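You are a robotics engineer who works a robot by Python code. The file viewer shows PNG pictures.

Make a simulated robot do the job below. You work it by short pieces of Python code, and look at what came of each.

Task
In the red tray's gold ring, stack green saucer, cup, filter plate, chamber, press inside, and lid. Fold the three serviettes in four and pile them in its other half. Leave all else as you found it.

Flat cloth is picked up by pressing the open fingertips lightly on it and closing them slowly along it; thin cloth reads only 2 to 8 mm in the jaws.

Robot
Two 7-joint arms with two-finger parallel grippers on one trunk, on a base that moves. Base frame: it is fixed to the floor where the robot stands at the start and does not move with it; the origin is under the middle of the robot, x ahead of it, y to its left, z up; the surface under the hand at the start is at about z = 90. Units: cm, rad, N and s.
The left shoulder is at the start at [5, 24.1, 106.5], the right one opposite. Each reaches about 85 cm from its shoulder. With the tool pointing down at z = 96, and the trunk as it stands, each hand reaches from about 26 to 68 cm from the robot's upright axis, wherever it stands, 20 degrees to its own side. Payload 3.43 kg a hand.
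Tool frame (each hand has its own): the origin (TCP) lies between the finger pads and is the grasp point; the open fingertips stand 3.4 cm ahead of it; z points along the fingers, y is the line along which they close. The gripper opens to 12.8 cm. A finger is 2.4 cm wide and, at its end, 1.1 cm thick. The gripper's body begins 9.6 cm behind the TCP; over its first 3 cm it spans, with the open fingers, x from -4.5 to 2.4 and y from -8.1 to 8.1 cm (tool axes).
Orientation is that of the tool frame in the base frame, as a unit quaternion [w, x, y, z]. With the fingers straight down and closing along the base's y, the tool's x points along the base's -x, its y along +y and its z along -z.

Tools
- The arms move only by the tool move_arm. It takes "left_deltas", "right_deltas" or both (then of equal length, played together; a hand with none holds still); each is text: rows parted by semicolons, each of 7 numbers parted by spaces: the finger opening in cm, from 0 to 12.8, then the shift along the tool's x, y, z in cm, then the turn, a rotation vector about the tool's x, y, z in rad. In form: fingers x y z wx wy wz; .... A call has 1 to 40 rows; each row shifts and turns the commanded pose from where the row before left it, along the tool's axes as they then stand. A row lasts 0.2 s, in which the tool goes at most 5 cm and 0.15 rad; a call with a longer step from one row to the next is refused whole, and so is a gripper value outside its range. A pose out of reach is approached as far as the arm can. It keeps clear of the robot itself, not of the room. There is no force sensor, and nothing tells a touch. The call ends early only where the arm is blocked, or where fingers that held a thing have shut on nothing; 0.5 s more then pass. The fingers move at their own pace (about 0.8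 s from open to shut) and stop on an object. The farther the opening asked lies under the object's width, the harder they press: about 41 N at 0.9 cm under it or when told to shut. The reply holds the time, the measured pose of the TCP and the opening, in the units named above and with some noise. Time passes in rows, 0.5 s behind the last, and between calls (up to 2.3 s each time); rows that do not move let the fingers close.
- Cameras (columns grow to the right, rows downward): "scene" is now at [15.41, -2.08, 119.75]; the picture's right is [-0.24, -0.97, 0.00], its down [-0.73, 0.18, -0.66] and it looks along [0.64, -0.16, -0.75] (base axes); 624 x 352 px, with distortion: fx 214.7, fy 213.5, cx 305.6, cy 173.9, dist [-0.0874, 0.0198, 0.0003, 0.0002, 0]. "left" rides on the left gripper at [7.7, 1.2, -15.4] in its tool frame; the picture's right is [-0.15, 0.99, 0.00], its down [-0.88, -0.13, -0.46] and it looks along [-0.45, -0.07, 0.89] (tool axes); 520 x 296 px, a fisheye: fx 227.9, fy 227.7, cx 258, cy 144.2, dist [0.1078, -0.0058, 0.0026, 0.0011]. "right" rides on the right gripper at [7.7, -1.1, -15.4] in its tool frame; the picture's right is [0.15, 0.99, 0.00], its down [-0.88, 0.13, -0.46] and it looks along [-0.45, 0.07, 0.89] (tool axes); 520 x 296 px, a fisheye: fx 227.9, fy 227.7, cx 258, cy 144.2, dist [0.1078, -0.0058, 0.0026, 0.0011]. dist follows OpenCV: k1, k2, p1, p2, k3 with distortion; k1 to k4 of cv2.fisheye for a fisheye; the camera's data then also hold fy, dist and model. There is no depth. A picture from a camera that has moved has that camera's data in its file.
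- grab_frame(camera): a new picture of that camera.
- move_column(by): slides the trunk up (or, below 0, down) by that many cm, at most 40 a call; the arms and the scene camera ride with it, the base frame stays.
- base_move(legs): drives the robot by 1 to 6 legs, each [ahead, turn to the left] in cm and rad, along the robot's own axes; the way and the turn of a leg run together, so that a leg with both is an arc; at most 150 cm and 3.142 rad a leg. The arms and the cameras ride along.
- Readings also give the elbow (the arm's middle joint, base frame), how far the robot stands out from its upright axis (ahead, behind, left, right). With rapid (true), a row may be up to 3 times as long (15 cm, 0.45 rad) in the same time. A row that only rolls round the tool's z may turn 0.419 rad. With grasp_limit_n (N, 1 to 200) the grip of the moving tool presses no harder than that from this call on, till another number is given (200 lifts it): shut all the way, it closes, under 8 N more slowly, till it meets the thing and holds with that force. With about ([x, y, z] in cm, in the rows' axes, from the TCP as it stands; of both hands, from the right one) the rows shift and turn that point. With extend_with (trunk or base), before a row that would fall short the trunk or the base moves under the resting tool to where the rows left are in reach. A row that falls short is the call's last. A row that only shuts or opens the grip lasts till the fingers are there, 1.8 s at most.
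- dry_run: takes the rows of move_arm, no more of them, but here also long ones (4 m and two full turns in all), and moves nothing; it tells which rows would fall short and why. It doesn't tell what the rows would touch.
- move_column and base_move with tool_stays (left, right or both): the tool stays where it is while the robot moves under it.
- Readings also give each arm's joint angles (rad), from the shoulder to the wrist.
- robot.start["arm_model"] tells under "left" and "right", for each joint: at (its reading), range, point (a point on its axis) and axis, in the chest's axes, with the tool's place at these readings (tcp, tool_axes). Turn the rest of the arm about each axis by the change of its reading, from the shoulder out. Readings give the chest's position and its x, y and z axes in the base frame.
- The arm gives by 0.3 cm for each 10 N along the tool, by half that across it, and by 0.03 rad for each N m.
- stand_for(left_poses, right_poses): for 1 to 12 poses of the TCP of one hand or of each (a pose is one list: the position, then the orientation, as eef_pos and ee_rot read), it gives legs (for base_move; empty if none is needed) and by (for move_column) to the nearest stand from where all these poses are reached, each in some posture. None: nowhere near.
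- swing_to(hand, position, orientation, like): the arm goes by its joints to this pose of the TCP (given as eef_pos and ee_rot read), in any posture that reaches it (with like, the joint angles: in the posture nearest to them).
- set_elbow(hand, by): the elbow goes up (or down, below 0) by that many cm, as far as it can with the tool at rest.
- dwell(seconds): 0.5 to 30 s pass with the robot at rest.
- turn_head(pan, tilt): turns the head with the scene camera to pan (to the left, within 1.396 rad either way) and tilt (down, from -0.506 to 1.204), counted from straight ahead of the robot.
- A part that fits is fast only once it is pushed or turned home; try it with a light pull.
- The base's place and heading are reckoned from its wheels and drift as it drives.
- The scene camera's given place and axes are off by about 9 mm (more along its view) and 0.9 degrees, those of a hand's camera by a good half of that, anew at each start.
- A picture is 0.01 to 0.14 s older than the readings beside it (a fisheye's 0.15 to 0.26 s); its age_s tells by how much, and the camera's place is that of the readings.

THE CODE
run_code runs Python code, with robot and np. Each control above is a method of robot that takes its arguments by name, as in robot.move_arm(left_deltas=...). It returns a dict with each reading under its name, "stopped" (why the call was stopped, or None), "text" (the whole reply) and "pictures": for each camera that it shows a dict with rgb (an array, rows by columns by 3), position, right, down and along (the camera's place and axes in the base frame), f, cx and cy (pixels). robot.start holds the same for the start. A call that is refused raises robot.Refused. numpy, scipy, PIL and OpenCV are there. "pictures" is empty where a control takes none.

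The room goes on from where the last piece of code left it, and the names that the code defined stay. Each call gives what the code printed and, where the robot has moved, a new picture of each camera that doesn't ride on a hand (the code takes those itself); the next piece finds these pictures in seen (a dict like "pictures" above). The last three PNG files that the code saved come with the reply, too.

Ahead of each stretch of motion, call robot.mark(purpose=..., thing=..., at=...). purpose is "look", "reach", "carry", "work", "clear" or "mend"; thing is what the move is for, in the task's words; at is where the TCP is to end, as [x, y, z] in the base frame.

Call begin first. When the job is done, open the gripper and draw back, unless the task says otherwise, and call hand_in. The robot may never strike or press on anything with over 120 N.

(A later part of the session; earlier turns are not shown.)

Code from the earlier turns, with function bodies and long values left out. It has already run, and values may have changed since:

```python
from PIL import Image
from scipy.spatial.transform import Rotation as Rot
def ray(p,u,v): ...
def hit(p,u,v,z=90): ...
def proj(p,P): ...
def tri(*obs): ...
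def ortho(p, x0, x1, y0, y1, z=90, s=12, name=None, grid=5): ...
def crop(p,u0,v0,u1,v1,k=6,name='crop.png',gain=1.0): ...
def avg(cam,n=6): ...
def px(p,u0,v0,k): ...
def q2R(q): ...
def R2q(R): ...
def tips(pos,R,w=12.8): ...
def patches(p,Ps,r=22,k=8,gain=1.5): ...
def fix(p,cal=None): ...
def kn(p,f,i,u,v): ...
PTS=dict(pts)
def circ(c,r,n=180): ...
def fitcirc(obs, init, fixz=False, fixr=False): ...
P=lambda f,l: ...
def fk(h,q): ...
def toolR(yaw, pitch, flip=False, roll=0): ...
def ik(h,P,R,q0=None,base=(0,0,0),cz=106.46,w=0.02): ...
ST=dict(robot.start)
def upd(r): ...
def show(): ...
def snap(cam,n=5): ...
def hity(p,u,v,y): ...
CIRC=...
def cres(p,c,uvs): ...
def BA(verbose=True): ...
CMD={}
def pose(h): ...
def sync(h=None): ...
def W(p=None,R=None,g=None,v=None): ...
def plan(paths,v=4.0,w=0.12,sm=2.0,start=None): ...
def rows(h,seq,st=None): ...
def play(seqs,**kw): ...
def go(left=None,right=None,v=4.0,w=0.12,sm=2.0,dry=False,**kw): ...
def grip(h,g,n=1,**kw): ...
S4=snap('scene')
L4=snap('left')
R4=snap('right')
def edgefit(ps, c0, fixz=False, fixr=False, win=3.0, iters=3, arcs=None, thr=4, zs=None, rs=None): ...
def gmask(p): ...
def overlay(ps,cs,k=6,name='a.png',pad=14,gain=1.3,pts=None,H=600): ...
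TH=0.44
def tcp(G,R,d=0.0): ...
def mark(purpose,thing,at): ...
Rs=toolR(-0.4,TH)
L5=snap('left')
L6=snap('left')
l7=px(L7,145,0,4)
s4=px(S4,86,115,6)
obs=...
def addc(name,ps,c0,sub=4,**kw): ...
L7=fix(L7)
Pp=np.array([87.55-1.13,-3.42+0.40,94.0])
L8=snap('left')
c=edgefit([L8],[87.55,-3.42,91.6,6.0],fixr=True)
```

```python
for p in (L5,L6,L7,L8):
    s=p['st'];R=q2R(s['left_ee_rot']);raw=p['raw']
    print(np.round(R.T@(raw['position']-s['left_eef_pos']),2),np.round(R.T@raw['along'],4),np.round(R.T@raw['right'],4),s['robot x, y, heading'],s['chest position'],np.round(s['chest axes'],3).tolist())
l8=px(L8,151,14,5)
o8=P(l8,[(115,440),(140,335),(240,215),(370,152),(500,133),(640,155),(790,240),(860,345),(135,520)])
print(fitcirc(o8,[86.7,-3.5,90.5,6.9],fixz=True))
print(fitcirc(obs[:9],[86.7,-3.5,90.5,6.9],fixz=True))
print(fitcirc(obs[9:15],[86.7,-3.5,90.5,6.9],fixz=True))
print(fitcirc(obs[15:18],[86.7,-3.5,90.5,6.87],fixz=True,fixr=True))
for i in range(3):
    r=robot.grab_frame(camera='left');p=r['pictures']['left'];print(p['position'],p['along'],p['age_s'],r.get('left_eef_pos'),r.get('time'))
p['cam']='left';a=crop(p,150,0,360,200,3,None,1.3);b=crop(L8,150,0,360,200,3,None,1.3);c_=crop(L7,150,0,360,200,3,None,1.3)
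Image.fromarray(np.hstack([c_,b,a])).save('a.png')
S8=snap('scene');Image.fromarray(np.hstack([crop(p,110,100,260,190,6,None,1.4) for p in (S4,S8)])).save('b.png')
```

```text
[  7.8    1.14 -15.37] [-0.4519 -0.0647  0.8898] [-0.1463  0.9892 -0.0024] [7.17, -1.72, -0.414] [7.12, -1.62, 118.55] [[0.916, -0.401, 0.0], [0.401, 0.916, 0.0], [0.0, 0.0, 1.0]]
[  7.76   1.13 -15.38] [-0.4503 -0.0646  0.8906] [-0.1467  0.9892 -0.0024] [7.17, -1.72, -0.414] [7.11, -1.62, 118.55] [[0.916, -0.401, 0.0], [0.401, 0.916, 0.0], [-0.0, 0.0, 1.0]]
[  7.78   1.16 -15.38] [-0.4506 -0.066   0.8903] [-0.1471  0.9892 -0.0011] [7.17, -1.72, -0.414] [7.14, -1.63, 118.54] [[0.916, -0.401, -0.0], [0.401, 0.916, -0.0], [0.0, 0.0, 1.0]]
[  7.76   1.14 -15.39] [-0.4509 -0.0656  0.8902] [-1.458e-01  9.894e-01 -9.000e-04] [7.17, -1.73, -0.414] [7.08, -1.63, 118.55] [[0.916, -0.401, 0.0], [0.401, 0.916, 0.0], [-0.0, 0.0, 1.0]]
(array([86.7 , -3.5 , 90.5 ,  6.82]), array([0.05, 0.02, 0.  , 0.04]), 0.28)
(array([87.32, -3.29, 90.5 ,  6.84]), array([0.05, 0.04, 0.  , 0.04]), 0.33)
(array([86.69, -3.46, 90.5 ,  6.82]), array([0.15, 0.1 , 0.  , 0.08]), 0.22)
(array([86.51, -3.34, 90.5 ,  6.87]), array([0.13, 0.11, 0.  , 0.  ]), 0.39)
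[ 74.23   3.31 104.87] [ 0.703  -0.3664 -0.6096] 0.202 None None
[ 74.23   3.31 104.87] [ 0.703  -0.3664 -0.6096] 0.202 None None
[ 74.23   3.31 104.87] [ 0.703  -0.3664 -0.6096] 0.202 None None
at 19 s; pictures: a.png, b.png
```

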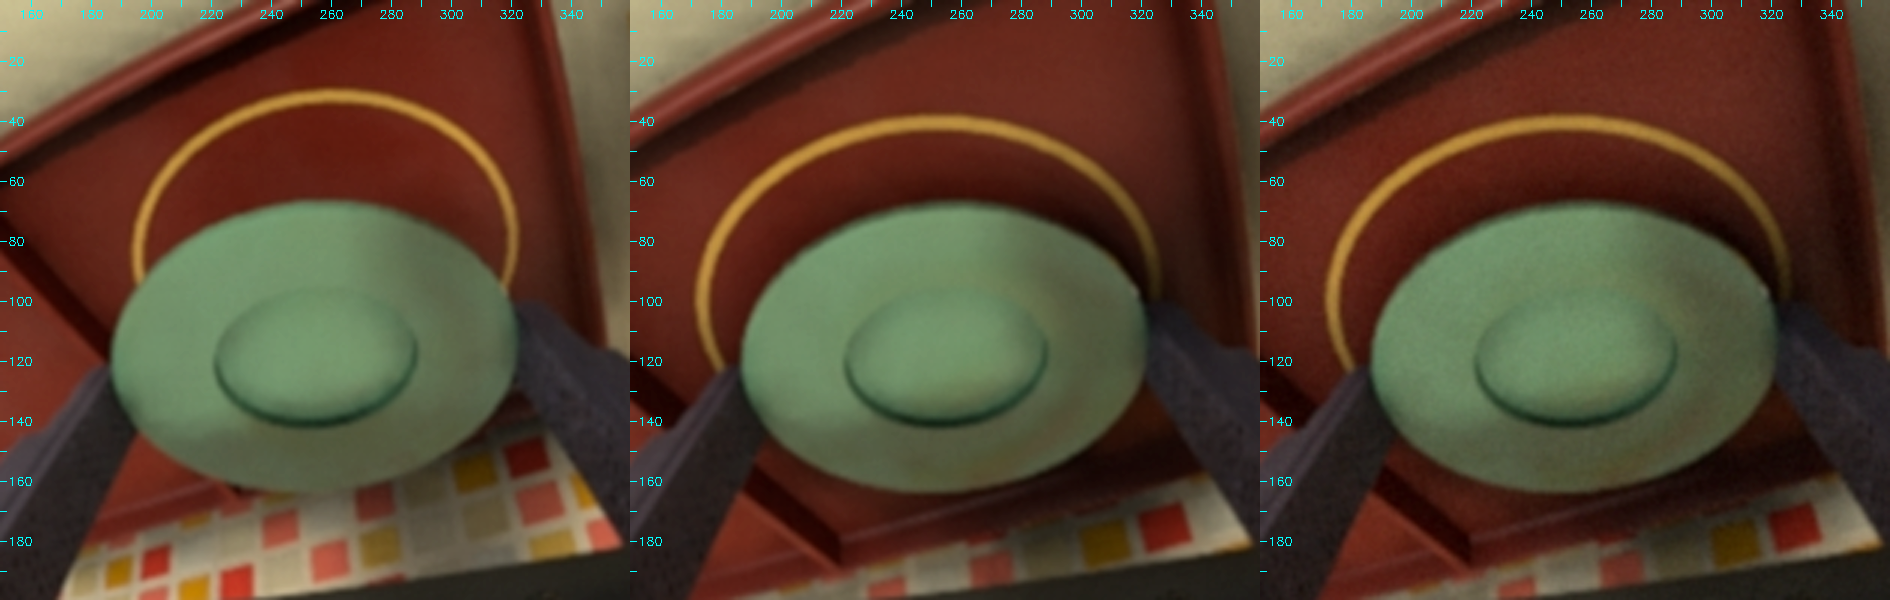

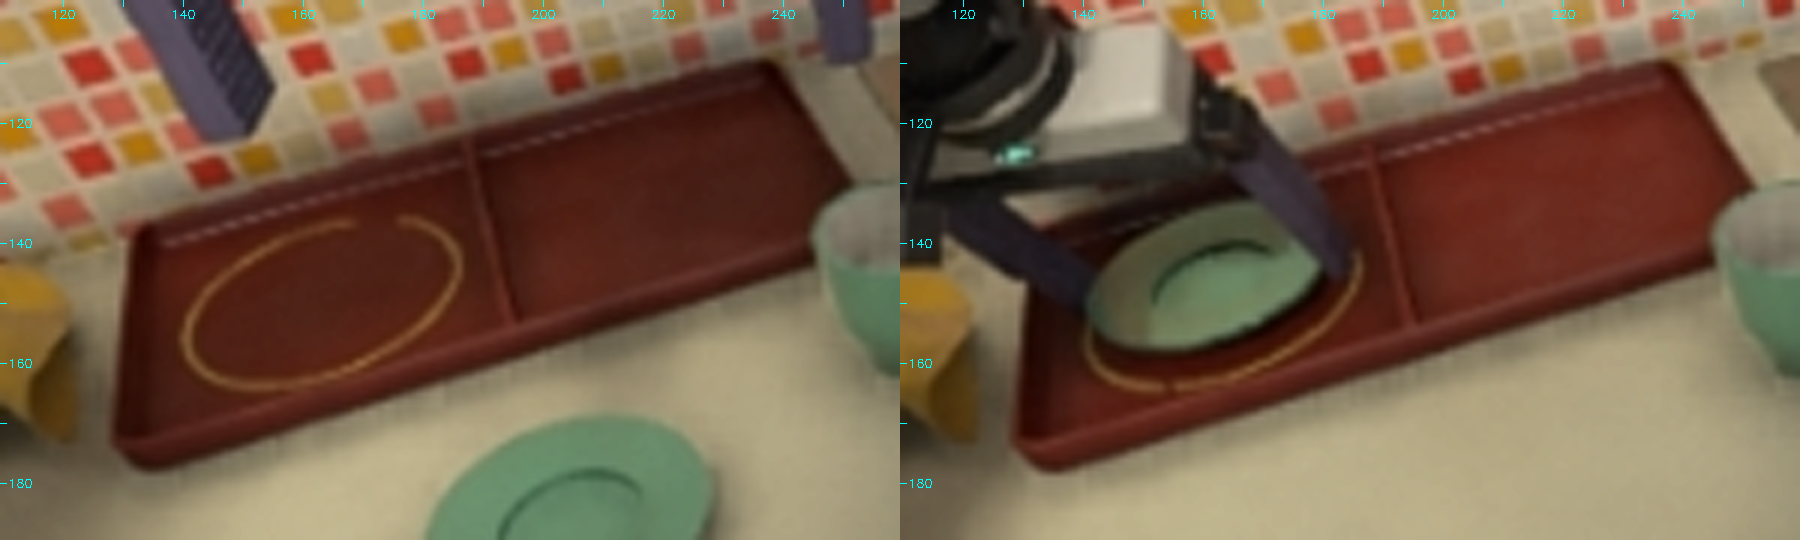

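```python
CIRC['ring2']=([86.7,-3.5,90.5,6.85],obs[9:]+o8)
addc('saucer2',[L4,L6,S4],[62.9,-9.6,91.35,5.98])
o=BA()
cs=edgefit([L8,S8],[87.4,-3.42,91.85,6.0],zs=5,rs=10)
```

```text
circle [62.96 -9.56 91.38  6.05] n [55, 51, 71] med res 0.14
scene [ 0.97  0.52 -0.59] [-0.52  0.61  0.15] sd [0.05 0.05 0.03] [0.08 0.07 0.04]
left [ 0.08  0.38 -0.65] [-0.23  0.35  0.82] sd [0.07 0.05 0.05] [0.08 0.08 0.08]
right [ 0.09 -0.48  0.15] [-0.02  0.26  0.03] sd [0.07 0.07 0.09] [0.11 0.11 0.08]
knob [ 41.9  -22.97  92.72] [0.1  0.09 0.14]
pressbase [ 51.44 -25.44  90.27] [0.14 0.12 0.16]
presstop [ 51.48 -25.41  94.5 ] [0.13 0.1  0.13]
sink [ 42.15 -30.98  90.21] [0.11 0.15 0.19]
plate [41.23 -6.85 90.53] [0.12 0.1  0.22]
knob2 [ 42.28 -22.85  92.25] [0.07 0.09 0.11]
saucer [62.8  -9.93 91.25  6.08] [0.17 0.07 0.15 0.05]
chamber [63.14  8.72 95.75  3.  ] [0.16 0.08 0.12 0.04]
cup [ 65.53 -27.92  96.97   3.76] [0.24 0.15 0.15 0.05]
plate [41.18 -6.69 90.74  4.72] [0.08 0.05 0.11 0.03]
lid [ 41.98 -22.98  90.75   3.43] [0.1  0.1  0.13 0.03]
pressdisc [ 51.54 -25.48  90.22   2.61] [0.11 0.09 0.12 0.03]
ring [86.67 -3.8  90.32  6.9 ] [0.79 0.1  0.37 0.1 ]
saucer2 [62.93 -9.57 91.39  6.06] [0.08 0.06 0.09 0.03]
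chamber2 [63.23  8.95 95.74  2.81] [0.1  0.08 0.09 0.02]
press2 [ 51.92 -25.3   89.98   2.65] [0.05 0.06 0.07 0.02]
ring2 [86.67 -3.48 90.53  6.8 ] [0.1  0.07 0.11 0.06]
rms 0.6302620376581971 2.2617262394444992
circle [87.6  -3.54 91.9   6.13] n [56, 67] med res 0.27
at 19 s; pictures: none, as the robot has not moved
```

```python
def hold(seqs,n=1): return {h:s+[s[-1]]*n for h,s in seqs.items()}
def go(left=None,right=None,v=4.0,w=0.12,sm=2.0,dry=False,rest=0,**kw):
    paths={h:x for h,x in (('left',left),('right',right)) if x is not None}
    seqs=plan(paths,v,w,sm)
    if dry:
        N=len(next(iter(seqs.values())));step=int(np.ceil(N/40))
        r=robot.dry_run(**{h+'_deltas':rows(h,(s[::-1][::step])[::-1]) for h,s in seqs.items()});print(N,'rows:',r['text']);return r
    return play(hold(seqs,rest),**kw)
Pp=np.array([86.35-0.72,-3.05,94.25])
mark('carry','green saucer',Pp)
go(left=[W(Pp+[0.5,0,0.3],v=0.6),W(Pp+[0,0,0.3],v=0.6),W(Pp,v=0.5)],sm=1)
mark('clear','green saucer',Pp-Rs[:,2]*7)
grip('left',12.8)
Rc=toolR(-0.75,TH);Pg=tcp([65.75,-27.7,96],Rc,2.0)
go(left=[W(Pp-Rs[:,2]*2.5,v=1.5),W(Pp-Rs[:,2]*9)],rest=1)
L9=snap('left')
mark('reach','cup',Pg)
go(left=[W(Pg-Rc[:,2]*6.5,Rc,10.5)],rest=1)
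L10=snap('left');S10=snap('scene')
cs=edgefit([L9,S10],[86.67,-3.48,91.85,6.0],zs=5,rs=10)
cc=edgefit([L10,S10,R4],[65.75,-27.7,97,3.76],zs=5,rs=5)
overlay([L9,S10],[cs,CIRC['ring2'][0]],pad=20,H=700);overlay([L10,S10],[cc],pad=60,H=800,name='b.png');
```

```text
left n 4 at [85.57 -2.98 94.32] err [-0.06  0.07  0.07] rot err 0.005 w 11.93 elbow [52.31, 18.3, 120.9]
left n 1 at [85.58 -2.96 94.19] err [-0.05  0.09 -0.06] rot err 0.005 w 12.81 elbow [52.31, 18.3, 120.9]
left n 7 at [ 82.03  -1.47 102.29] err [-0.07  0.09 -0.1 ] rot err 0.005 w 12.81 elbow [51.0, 23.1, 126.5]
left n 11 at [ 63.21 -25.45 103.13] err [-0.08 -0.04 -0.02] rot err 0.006 w 10.49 elbow [49.2, 10.2, 129.5]
circle [86.63 -3.41 91.98  6.07] n [72, 72] med res 0.15
circle [ 65.53 -27.47  97.29   3.69] n [52, 68, 39] med res 0.38
view left 180 24 5 xoff 0
view scene 120 113 10 xoff 730
view left 161 25 4 xoff 0
view scene 185 68 5 xoff 760
at 25 s; pictures: scene, a.png, b.png
```

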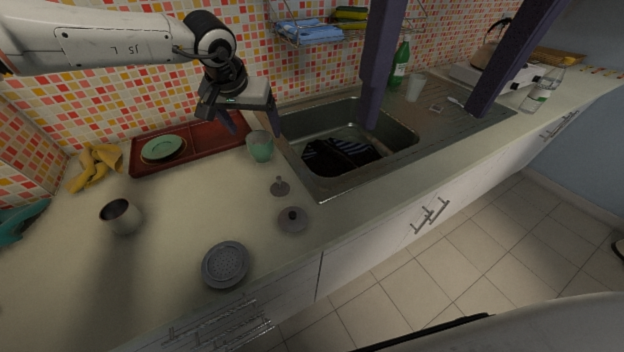

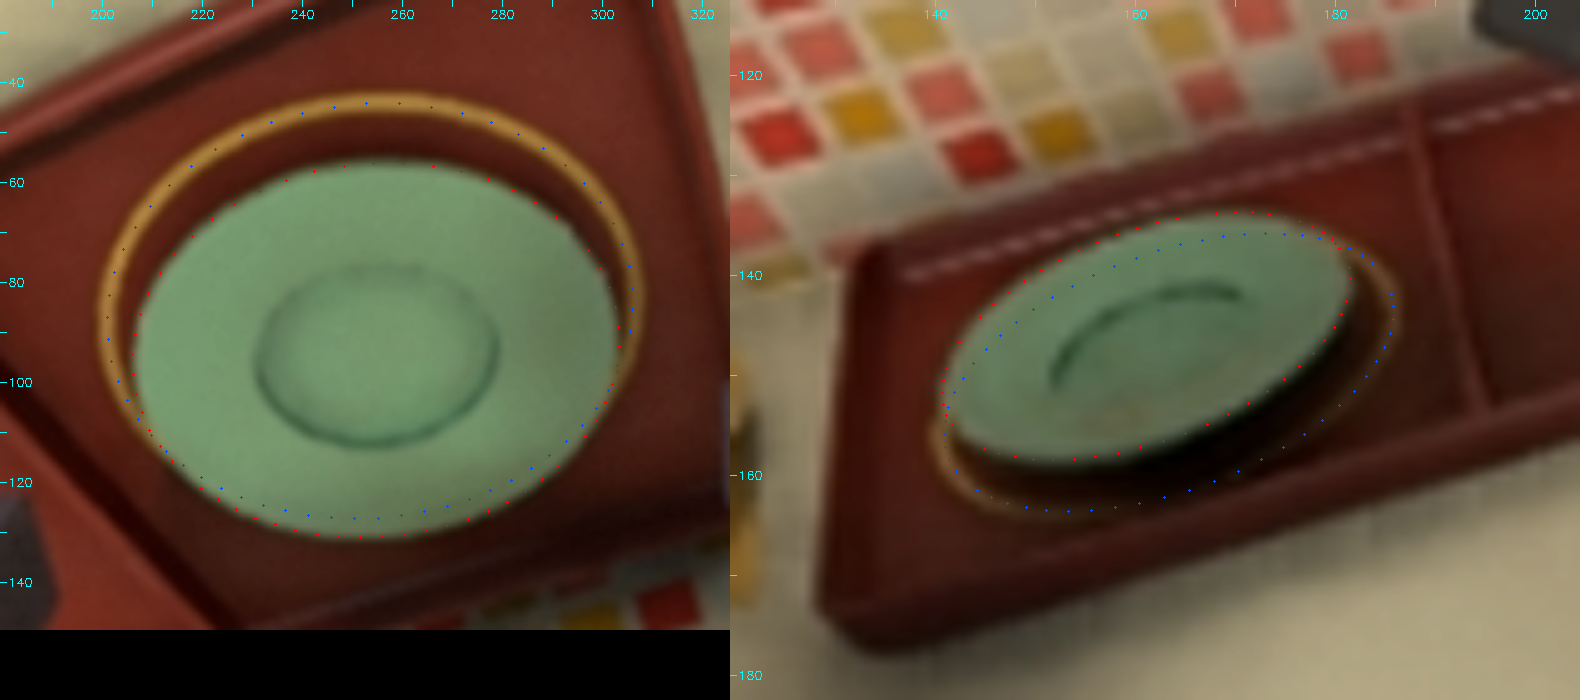

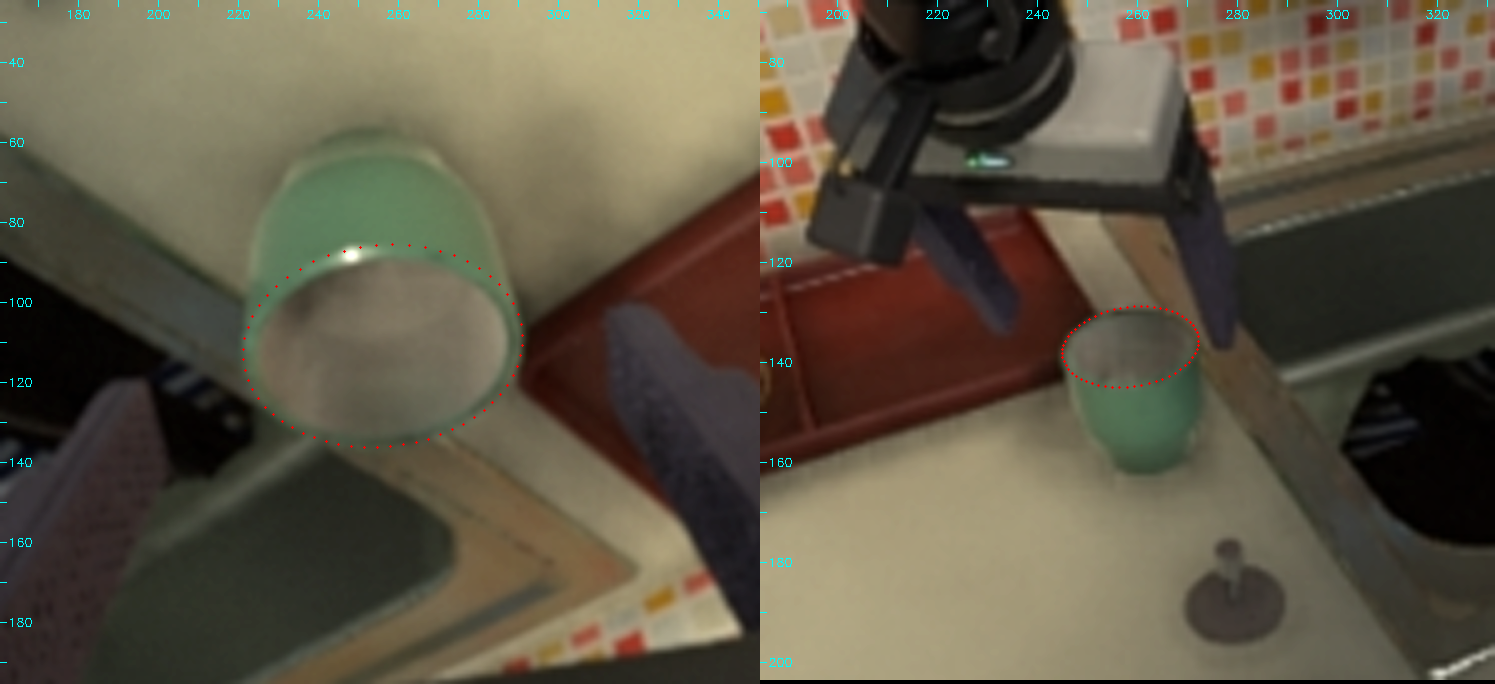

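```python
cc=edgefit([L10,S4,L4],[65.7,-27.65,97.05,3.4],zs=3,rs=3,win=2)
Pg=tcp([cc[0],cc[1],96],Rc,2.0)
mark('reach','cup',Pg)
go(left=[W(Pg,v=2)])
grip('left',0,grasp_limit_n=20)
L11=snap('left')
c2=edgefit([L11,L10,L4,S4],cc,zs=3,rs=3,win=2)
c3=edgefit([L11],c2,fixz=True,win=2)
overlay([L11,L10,S4],[c2],pad=50,H=800);
```

```text
circle [ 65.8  -27.8   96.84   3.38] n [69, 69, 60] med res 0.25
left n 6 at [ 65.34 -27.34  97.2 ] err [-0.02  0.05 -0.07] rot err 0.006 w 10.49 elbow [49.6, 7.5, 125.4]
left n 1 at [ 65.31 -27.39  97.2 ] err [-0.05  0.   -0.07] rot err 0.006 w 7.18 elbow [49.6, 7.4, 125.3]
circle [ 65.7  -27.73  96.98   3.37] n [31, 67, 60, 69] med res 0.37
circle [ 65.84 -27.96  96.98   3.59] n [48] med res 0.19
view left 164 59 3 xoff 0
view left 174 38 3 xoff 549
view scene 197 79 4 xoff 1038
at 28 s; pictures: scene, a.png
```

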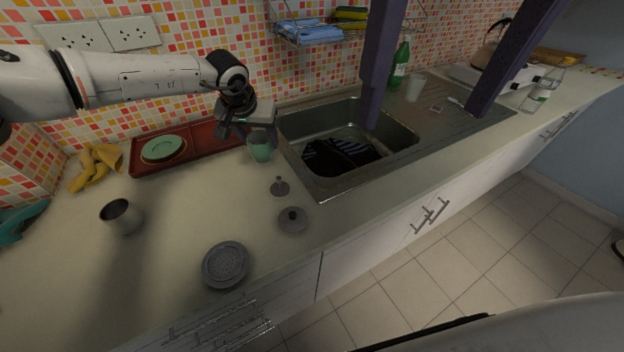

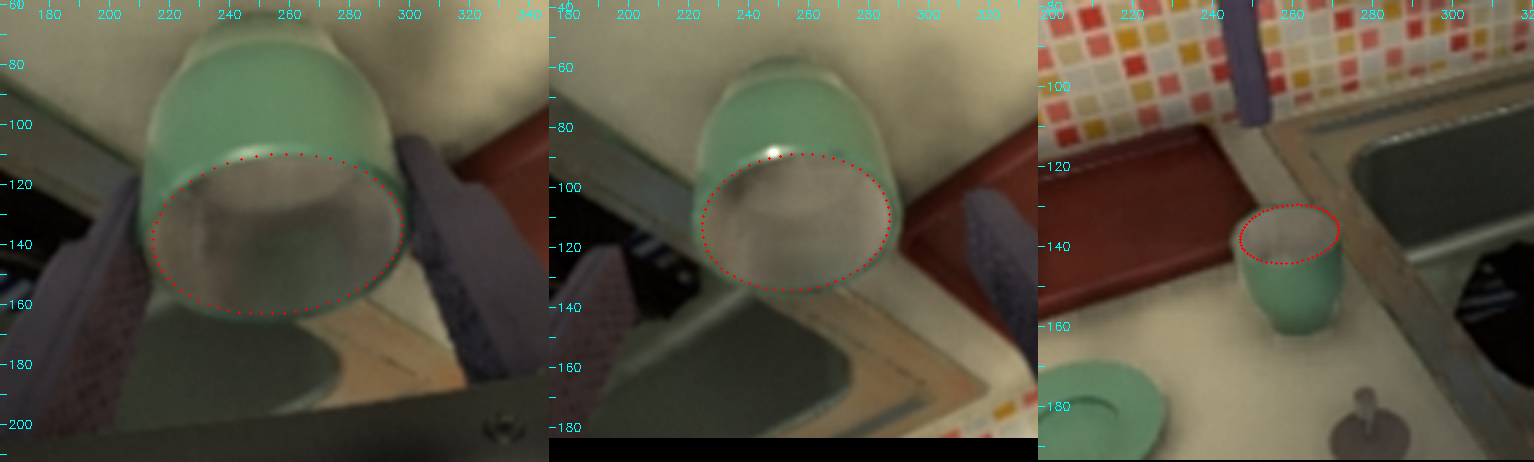

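```python
def intool(h,X):
    p,R=pose(h);return R.T@(np.array(X[:3],float)-p)
oc=intool('left',[65.73,-27.76,97.0])
Rr=toolR(-0.36,TH)
AX=np.array([86.63,-3.43])
Pp=np.array([*AX,97.0+1.15])-Rr@oc
mark('carry','cup',Pp)
go(left=[W(Pg+[0,0,5],v=2.5),W(Pp+[0,0,4],Rr),W(Pp+[0,0,1.2],v=1.5),W(Pp,v=0.6)],rest=1,grasp_limit_n=20)
L12=snap('left');S12=snap('scene')
p,R=pose('left');c=edgefit([L12,S12],list(p+R@oc)+[3.4],zs=3,rs=5,win=2)
overlay([L12,S12],[c,cs],pad=20,H=800);
```

```text
left n 17 at [86.07 -3.19 98.27] err [-0.03  0.05 -0.08] rot err 0.003 w 7.18 elbow [52.1, 17.6, 122.7]
circle [86.15 -3.27 98.47  3.33] n [40, 54] med res 0.33
view left 169 15 4 xoff 0
view scene 118 102 10 xoff 652
at 32 s; pictures: scene, a.png
```

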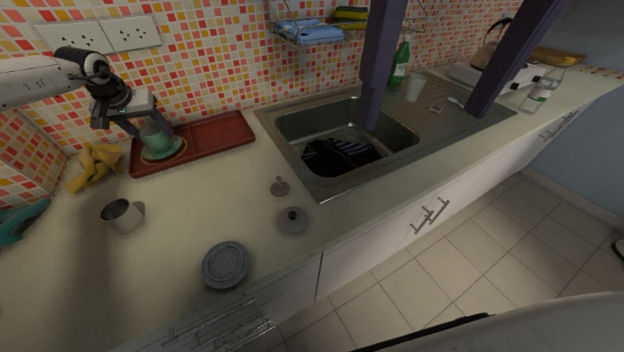

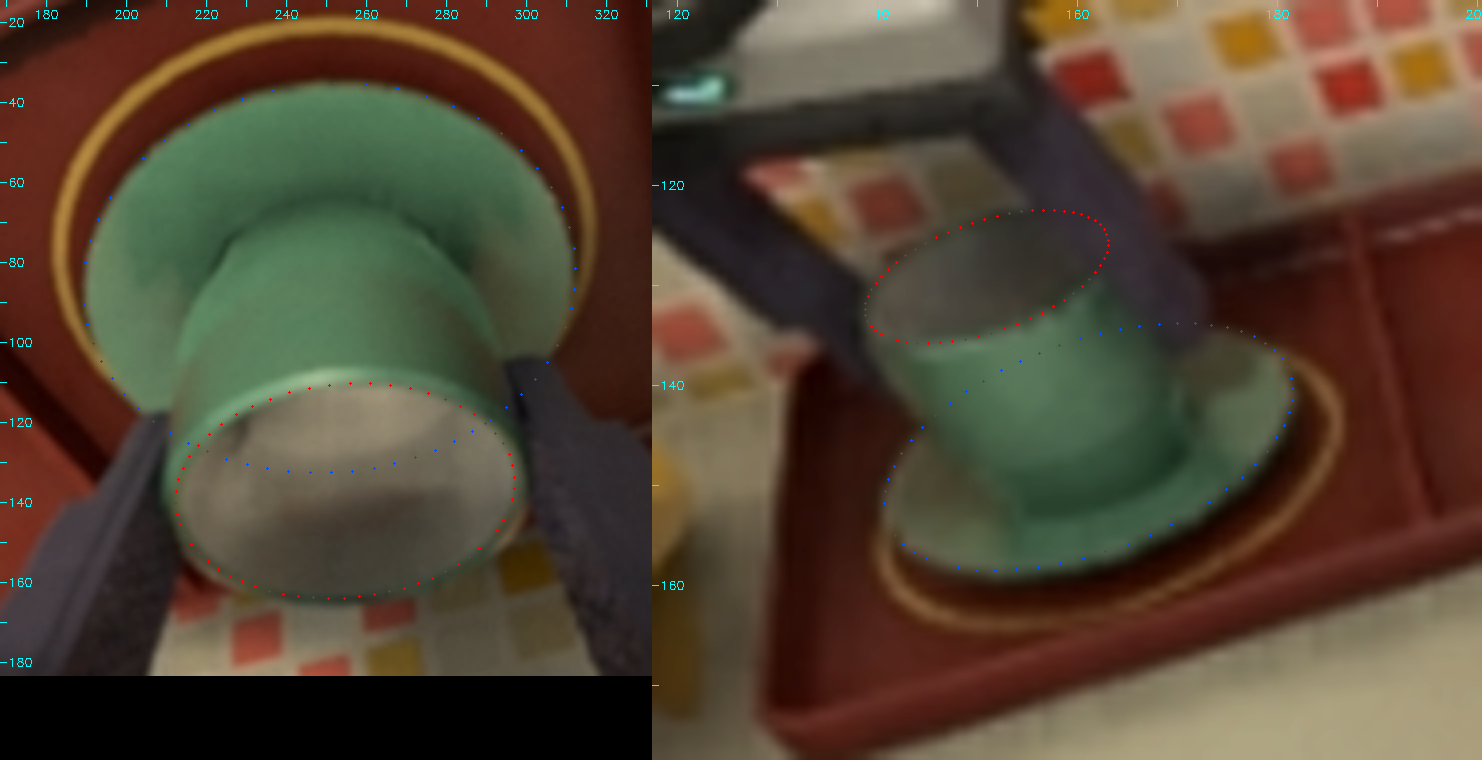

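```python
mark('carry','cup',Pp+[0.05,0,-0.4])
go(left=[W(Pp+[0.05,0,-0.4],v=0.4)],sm=1)
```

```text
left n 3 at [86.1  -3.18 98.2 ] err [-0.05  0.06  0.25] rot err 0.003 w 7.18 elbow [52.1, 17.5, 122.6]
at 33 s; pictures: scene
```

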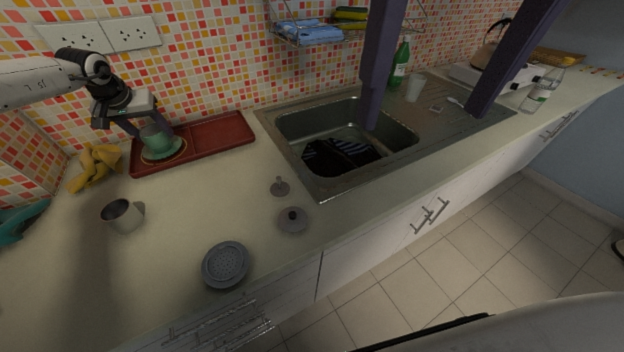

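```python
Pp=CMD['left'][0]+[0,0,0.3]
mark('clear','cup',Pp-Rr[:,2]*8)
go(left=[W(Pp,g=10.5,v=0.3)],sm=1)
go(left=[W(Pp-Rr[:,2]*2.5,v=1.5),W(Pp-Rr[:,2]*8)],rest=1)
L13=snap('left');S13=snap('scene')
cupc=edgefit([L13,S13],[86.6,-3.43,98.0,3.4],zs=3,rs=5,win=2)
overlay([L13,S13],[cupc,cs],pad=20,H=800);
base=tuple(ST['robot x, y, heading'])
def wr(yw,G): return tcp(G,toolR(yw,TH),0.5)
for yw in [-1.9,-1.7,-1.5,-1.3,-0.4,-0.2,0,0.2,0.4]:
    q,e,el=ik('left',wr(yw,[41.4,-6.5,90.8]),toolR(yw,TH),base=base,cz=118.5,q0=ST['left_joint angles']);print(yw,np.round(q,2),round(e,2),np.round(el))
for yw in [-1.6,-0.1,0.2]:
    Rq=toolR(yw,TH);Pq=wr(yw,[41.4,-6.5,90.8]);go(left=[W(Pq-Rq[:,2]*5,Rq),W(Pq)],dry=True)
```

```text
left n 2 at [86.12 -3.24 98.2 ] err [-0.03  0.   -0.05] rot err 0.003 w 10.49 elbow [52.1, 17.3, 122.6]
left n 7 at [ 82.9   -1.99 105.44] err [-0.06  0.05 -0.05] rot err 0.003 w 10.49 elbow [50.9, 21.4, 127.5]
circle [86.53 -3.47 98.16  3.52] n [69, 72] med res 0.33
view left 185 15 5 xoff 0
view scene 119 102 10 xoff 665
-1.9 [ 2.28  0.65 -2.54  2.41 -1.69  0.44 -2.97] 2.07 [ 47.  27. 134.]
-1.7 [ 1.9   0.94 -2.09  2.41 -1.7   0.83 -2.96] 0.0 [ 48.  33. 124.]
-1.5 [ 1.88  0.93 -2.07  2.47 -1.88  0.88 -2.6 ] 0.0 [ 49.  32. 124.]
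-1.3 [ 2.33  0.55 -2.54  2.48 -2.03  0.51 -2.02] 0.87 [ 47.  24. 136.]
-0.4 [ 2.6  -0.18 -2.45  2.48 -1.98  0.53 -0.53] 0.44 [ 34.   5. 144.]
-0.2 [ 1.81  0.34 -1.92  2.45 -1.95  1.53 -0.79] 0.0 [ 52.  14. 125.]
0 [ 1.88  0.24 -1.95  2.37 -1.83  1.51 -0.59] 0.0 [ 51.  12. 127.]
0.2 [ 1.97  0.15 -2.    2.29 -1.7   1.44 -0.43] 0.0 [ 49.   9. 130.]
0.4 [ 2.08  0.06 -2.08  2.21 -1.54  1.33 -0.31] 0.0 [ 47.   7. 133.]
14 rows: every row is in reach
15 rows: every row is in reach
15 rows: every row is in reach
at 35 s; pictures: scene, a.png
```

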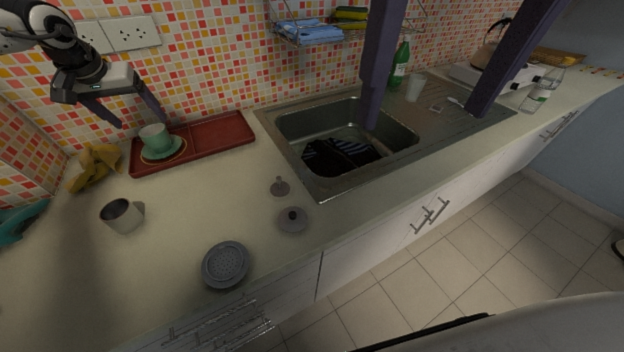

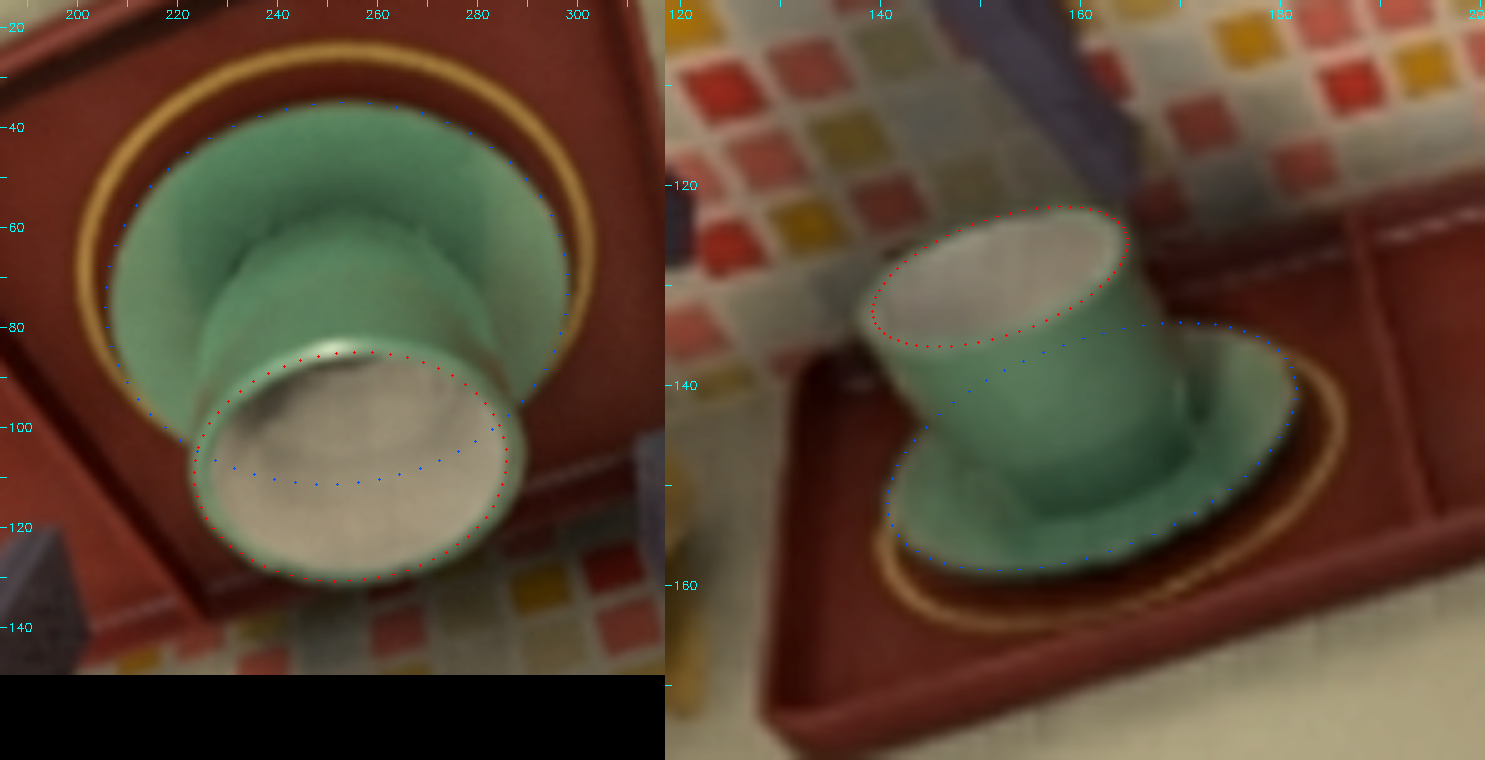

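```python
def fwd(yw): return np.array([np.cos(yw),np.sin(yw),0])
yw=-1.6;Rq=toolR(yw,TH)
Pg=tcp(np.array([41.4,-6.5,90.63])+0.6*fwd(yw),Rq)
mark('reach','filter plate',Pg)
go(left=[W(Pg-Rq[:,2]*5,Rq,11.5)],rest=1)
L14=snap('left');S14=snap('scene')
pl=edgefit([L14,S4,R4],[41.4,-6.5,90.72,4.72],zs=5,rs=5)
overlay([L14,S14],[pl],pad=50,H=800);
```

```text
left n 14 at [41.38 -3.46 98.28] err [-0.11  0.06  0.05] rot err 0.005 w 11.48 elbow [46.1, 35.7, 126.1]
circle [41.48 -6.44 90.44  4.75] n [58, 72, 70] med res 0.18
view left 162 12 4 xoff 0
view scene 150 190 5 xoff 744
at 38 s; pictures: scene, a.png
```

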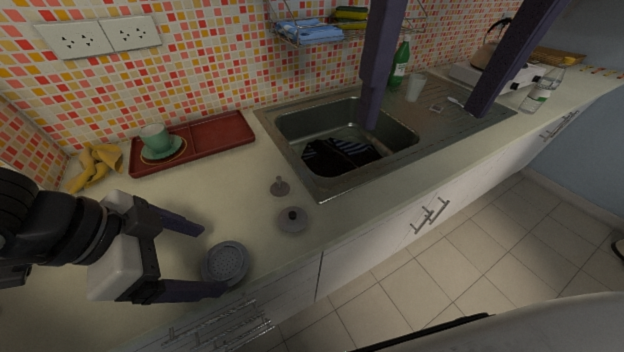

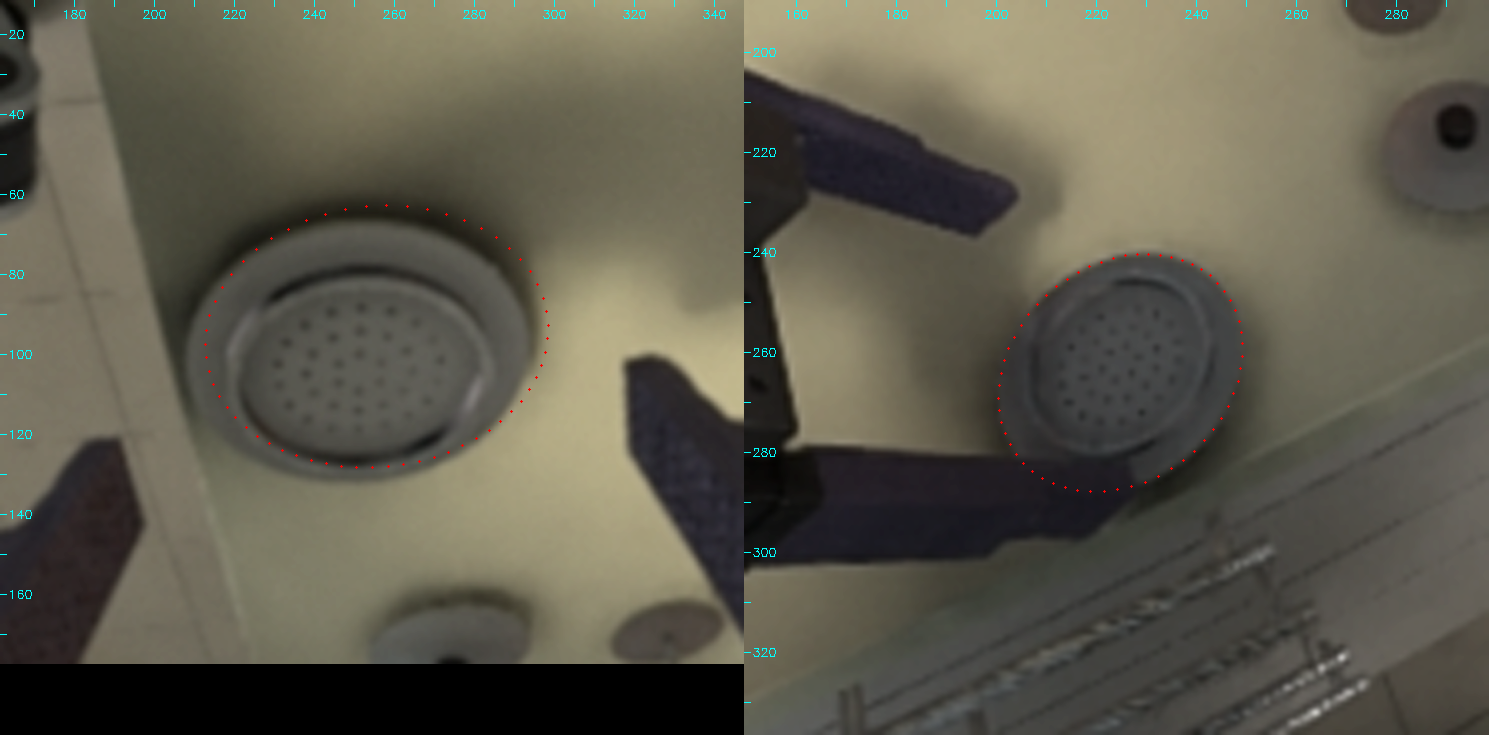

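```python
L14b=snap('left')
print(L14['raw']['position'],L14b['raw']['position'],L14['raw']['along'],L14b['raw']['along'],L14b['raw']['age_s'])
pl1=edgefit([L14b],[41.0,-6.6,90.72,4.72],fixz=True,rs=5)
pl2=edgefit([L14],[41.0,-6.6,90.72,4.72],fixz=True,rs=5)
for p in (S14,S4,R4,L4): edgefit([p],[41.3,-6.5,90.72,4.72],fixz=True,rs=5)
overlay([L14,L14b],[pl1],pad=50,H=800);
```

```text
[ 42.87  10.12 108.85] [ 42.87  10.12 108.85] [-0.087  -0.7866 -0.6113] [-0.087  -0.7866 -0.6113] 0.195
circle [40.89 -6.66 90.72  4.79] n [71] med res 0.24
circle [40.89 -6.66 90.72  4.8 ] n [70] med res 0.21
circle [41.38 -6.47 90.72  4.74] n [57] med res 0.12
circle [41.36 -6.47 90.72  4.74] n [72] med res 0.11
circle [41.36 -6.58 90.72  4.74] n [70] med res 0.15
circle [41.65 -6.59 90.72  4.9 ] n [44] med res 0.40
view left 157 17 4 xoff 0
view left 157 17 4 xoff 748
at 38 s; pictures: a.png
```

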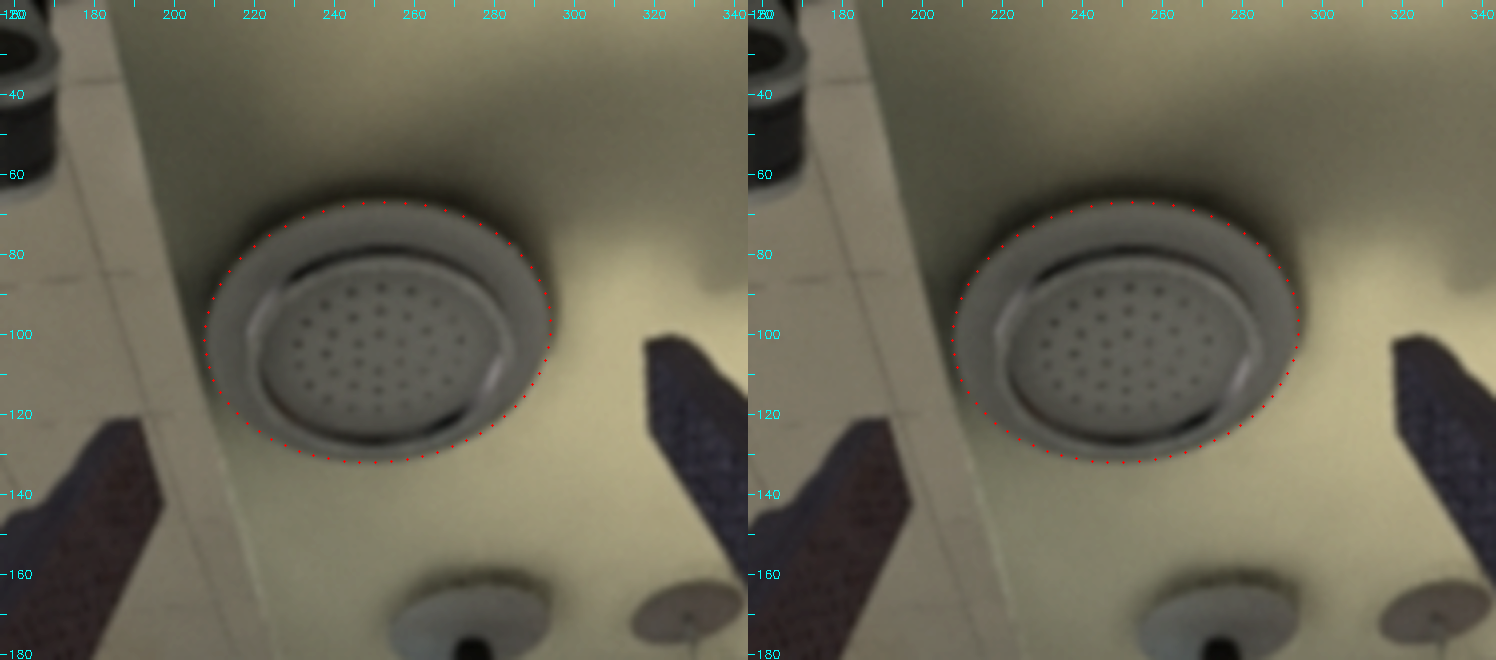

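```python
upd(robot.dwell(seconds=0.5))
L14b=snap('left')
print(L14b['raw']['position'],ST['left_eef_pos'])
pl1=edgefit([L14b],[41.2,-6.6,90.72,4.72],fixz=True,rs=5)
pl=edgefit([L14b,S4,R4],[41.3,-6.5,90.72,4.72],zs=3,rs=5)
overlay([L14b],[pl],pad=50,H=800);
```

```text
[ 42.92  10.11 108.85] [41.41, -3.46, 98.27]
circle [41.28 -6.71 90.72  4.79] n [67] med res 0.20
circle [41.29 -6.55 90.87  4.73] n [68, 71, 71] med res 0.24
view left 161 16 4 xoff 0
at 39 s; pictures: scene, a.png
```

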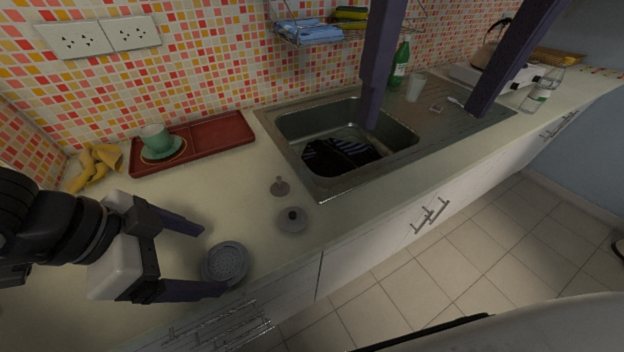

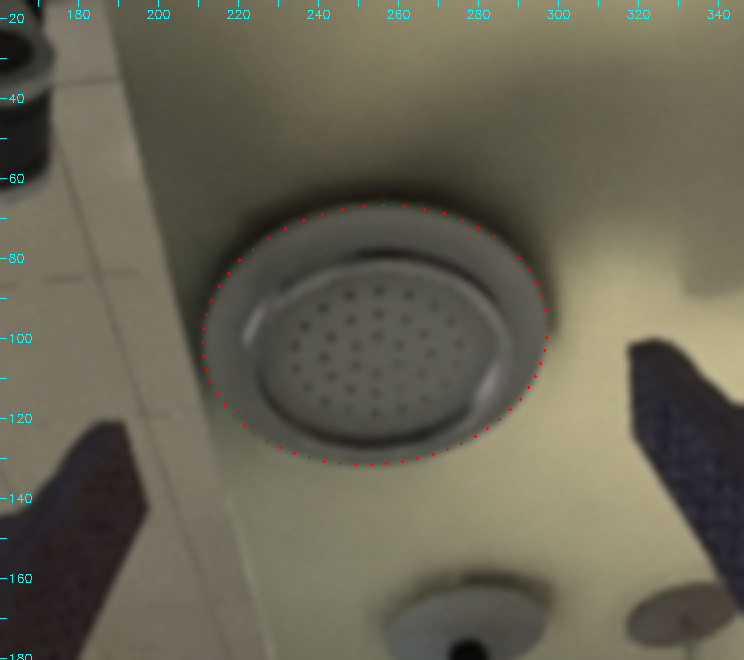

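```python
def settle(t=0.5): upd(robot.dwell(seconds=t))
Pg=tcp(np.array([41.32,-6.57,90.66])+0.55*fwd(yw),Rq)
mark('reach','filter plate',Pg)
go(left=[W(Pg-Rq[:,2]*1.5,v=2),W(Pg,v=1)])
grip('left',0,grasp_limit_n=15)
L15=snap('left')
pl=edgefit([L15],[41.3,-6.57,90.85,4.74],zs=10,rs=10)
op=intool('left',pl)
overlay([L15],[pl],pad=50,H=800);
```

```text
left n 6 at [41.28 -5.6  94.04] err [-0.07  0.07  0.3 ] rot err 0.013 w 11.48 elbow [48.5, 32.2, 124.8]
left n 1 at [41.33 -5.68 93.92] err [-0.02 -0.01  0.18] rot err 0.004 w 3.23 elbow [48.6, 32.0, 125.0]
circle [41.32 -6.29 90.85  4.73] n [8] med res 0.25
view left 150 21 4 xoff 0
at 47 s; pictures: scene, a.png
```

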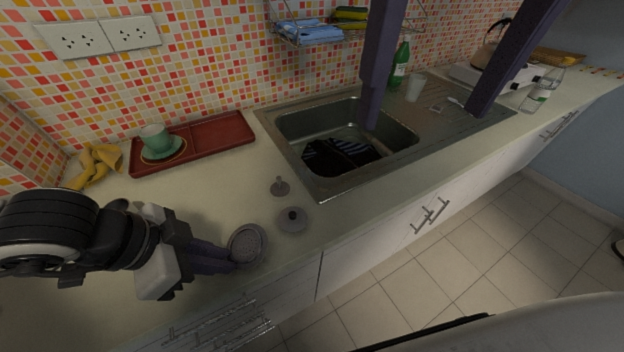

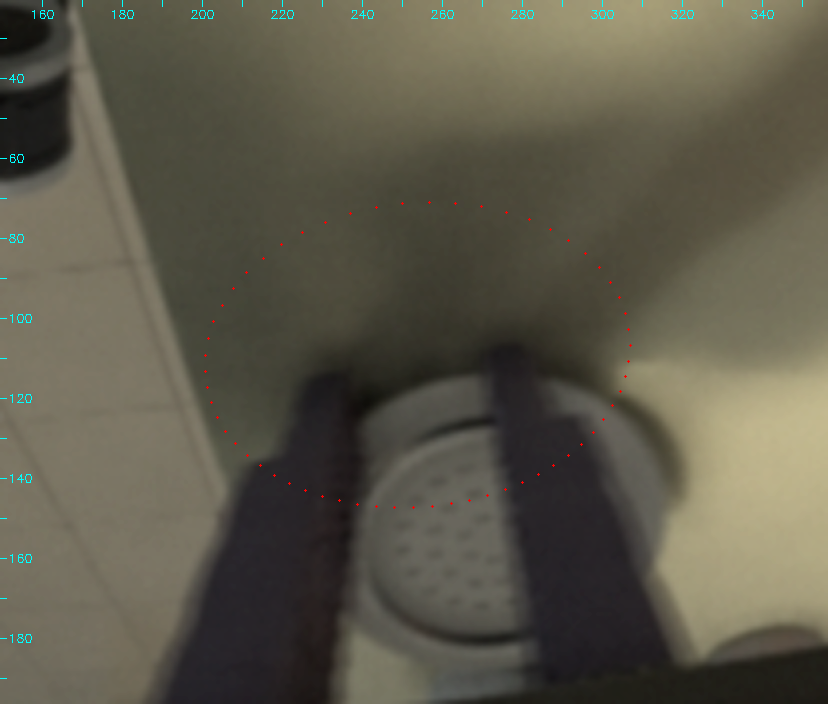

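```python
settle()
show();print(CMD['left'][0],Rot.from_matrix(pose('left')[1].T@CMD['left'][1]).as_rotvec())
L16=snap('left');S16=snap('scene');R16=snap('right')
pl=edgefit([R16],[42,-11.3,90.8,4.74],fixz=True,rs=10,win=5)
pl=edgefit([R16,S16,L16],pl,zs=3,rs=10,win=4)
overlay([L16,S16,R16],[pl],pad=30,H=800,gain=1.6);
crop(L16,190,80,350,200,8,'b.png',2.0);
```

```text
time 48.4 | left_eef_pos [41.23, -5.6, 93.81] | left_width 0.0 | left_elbow [48.6, 32.0, 125.0] | left_joint angles [1.941, 0.904, -2.114, 2.44, -1.782, 0.824, -2.752] | right_eef_pos [28.49, -32.18, 123.65] | right_width 12.81 | right_elbow [4.3, -48.4, 139.7] | right_joint angles [2.688, 0.752, -1.948, 1.862, -0.703, 1.775, -2.094] | chest position [7.11, -1.62, 118.5] | robot x, y, heading [7.17, -1.73, -0.414] | stands out [38.0, 28.0, 54.0, 51.0] | 
[41.34622684 -5.67218881 93.73615565] [0.00275086 0.00053848 0.00250286]
circle [ 42.04 -10.96  90.8    4.56] n [58] med res 1.02
circle [ 41.94 -11.22  91.19   4.77] n [48, 46, 24] med res 0.66
view left 193 89 3 xoff 0
view scene 191 195 5 xoff 453
view right 309 60 6 xoff 988
at 48 s; pictures: scene, a.png, b.png
```

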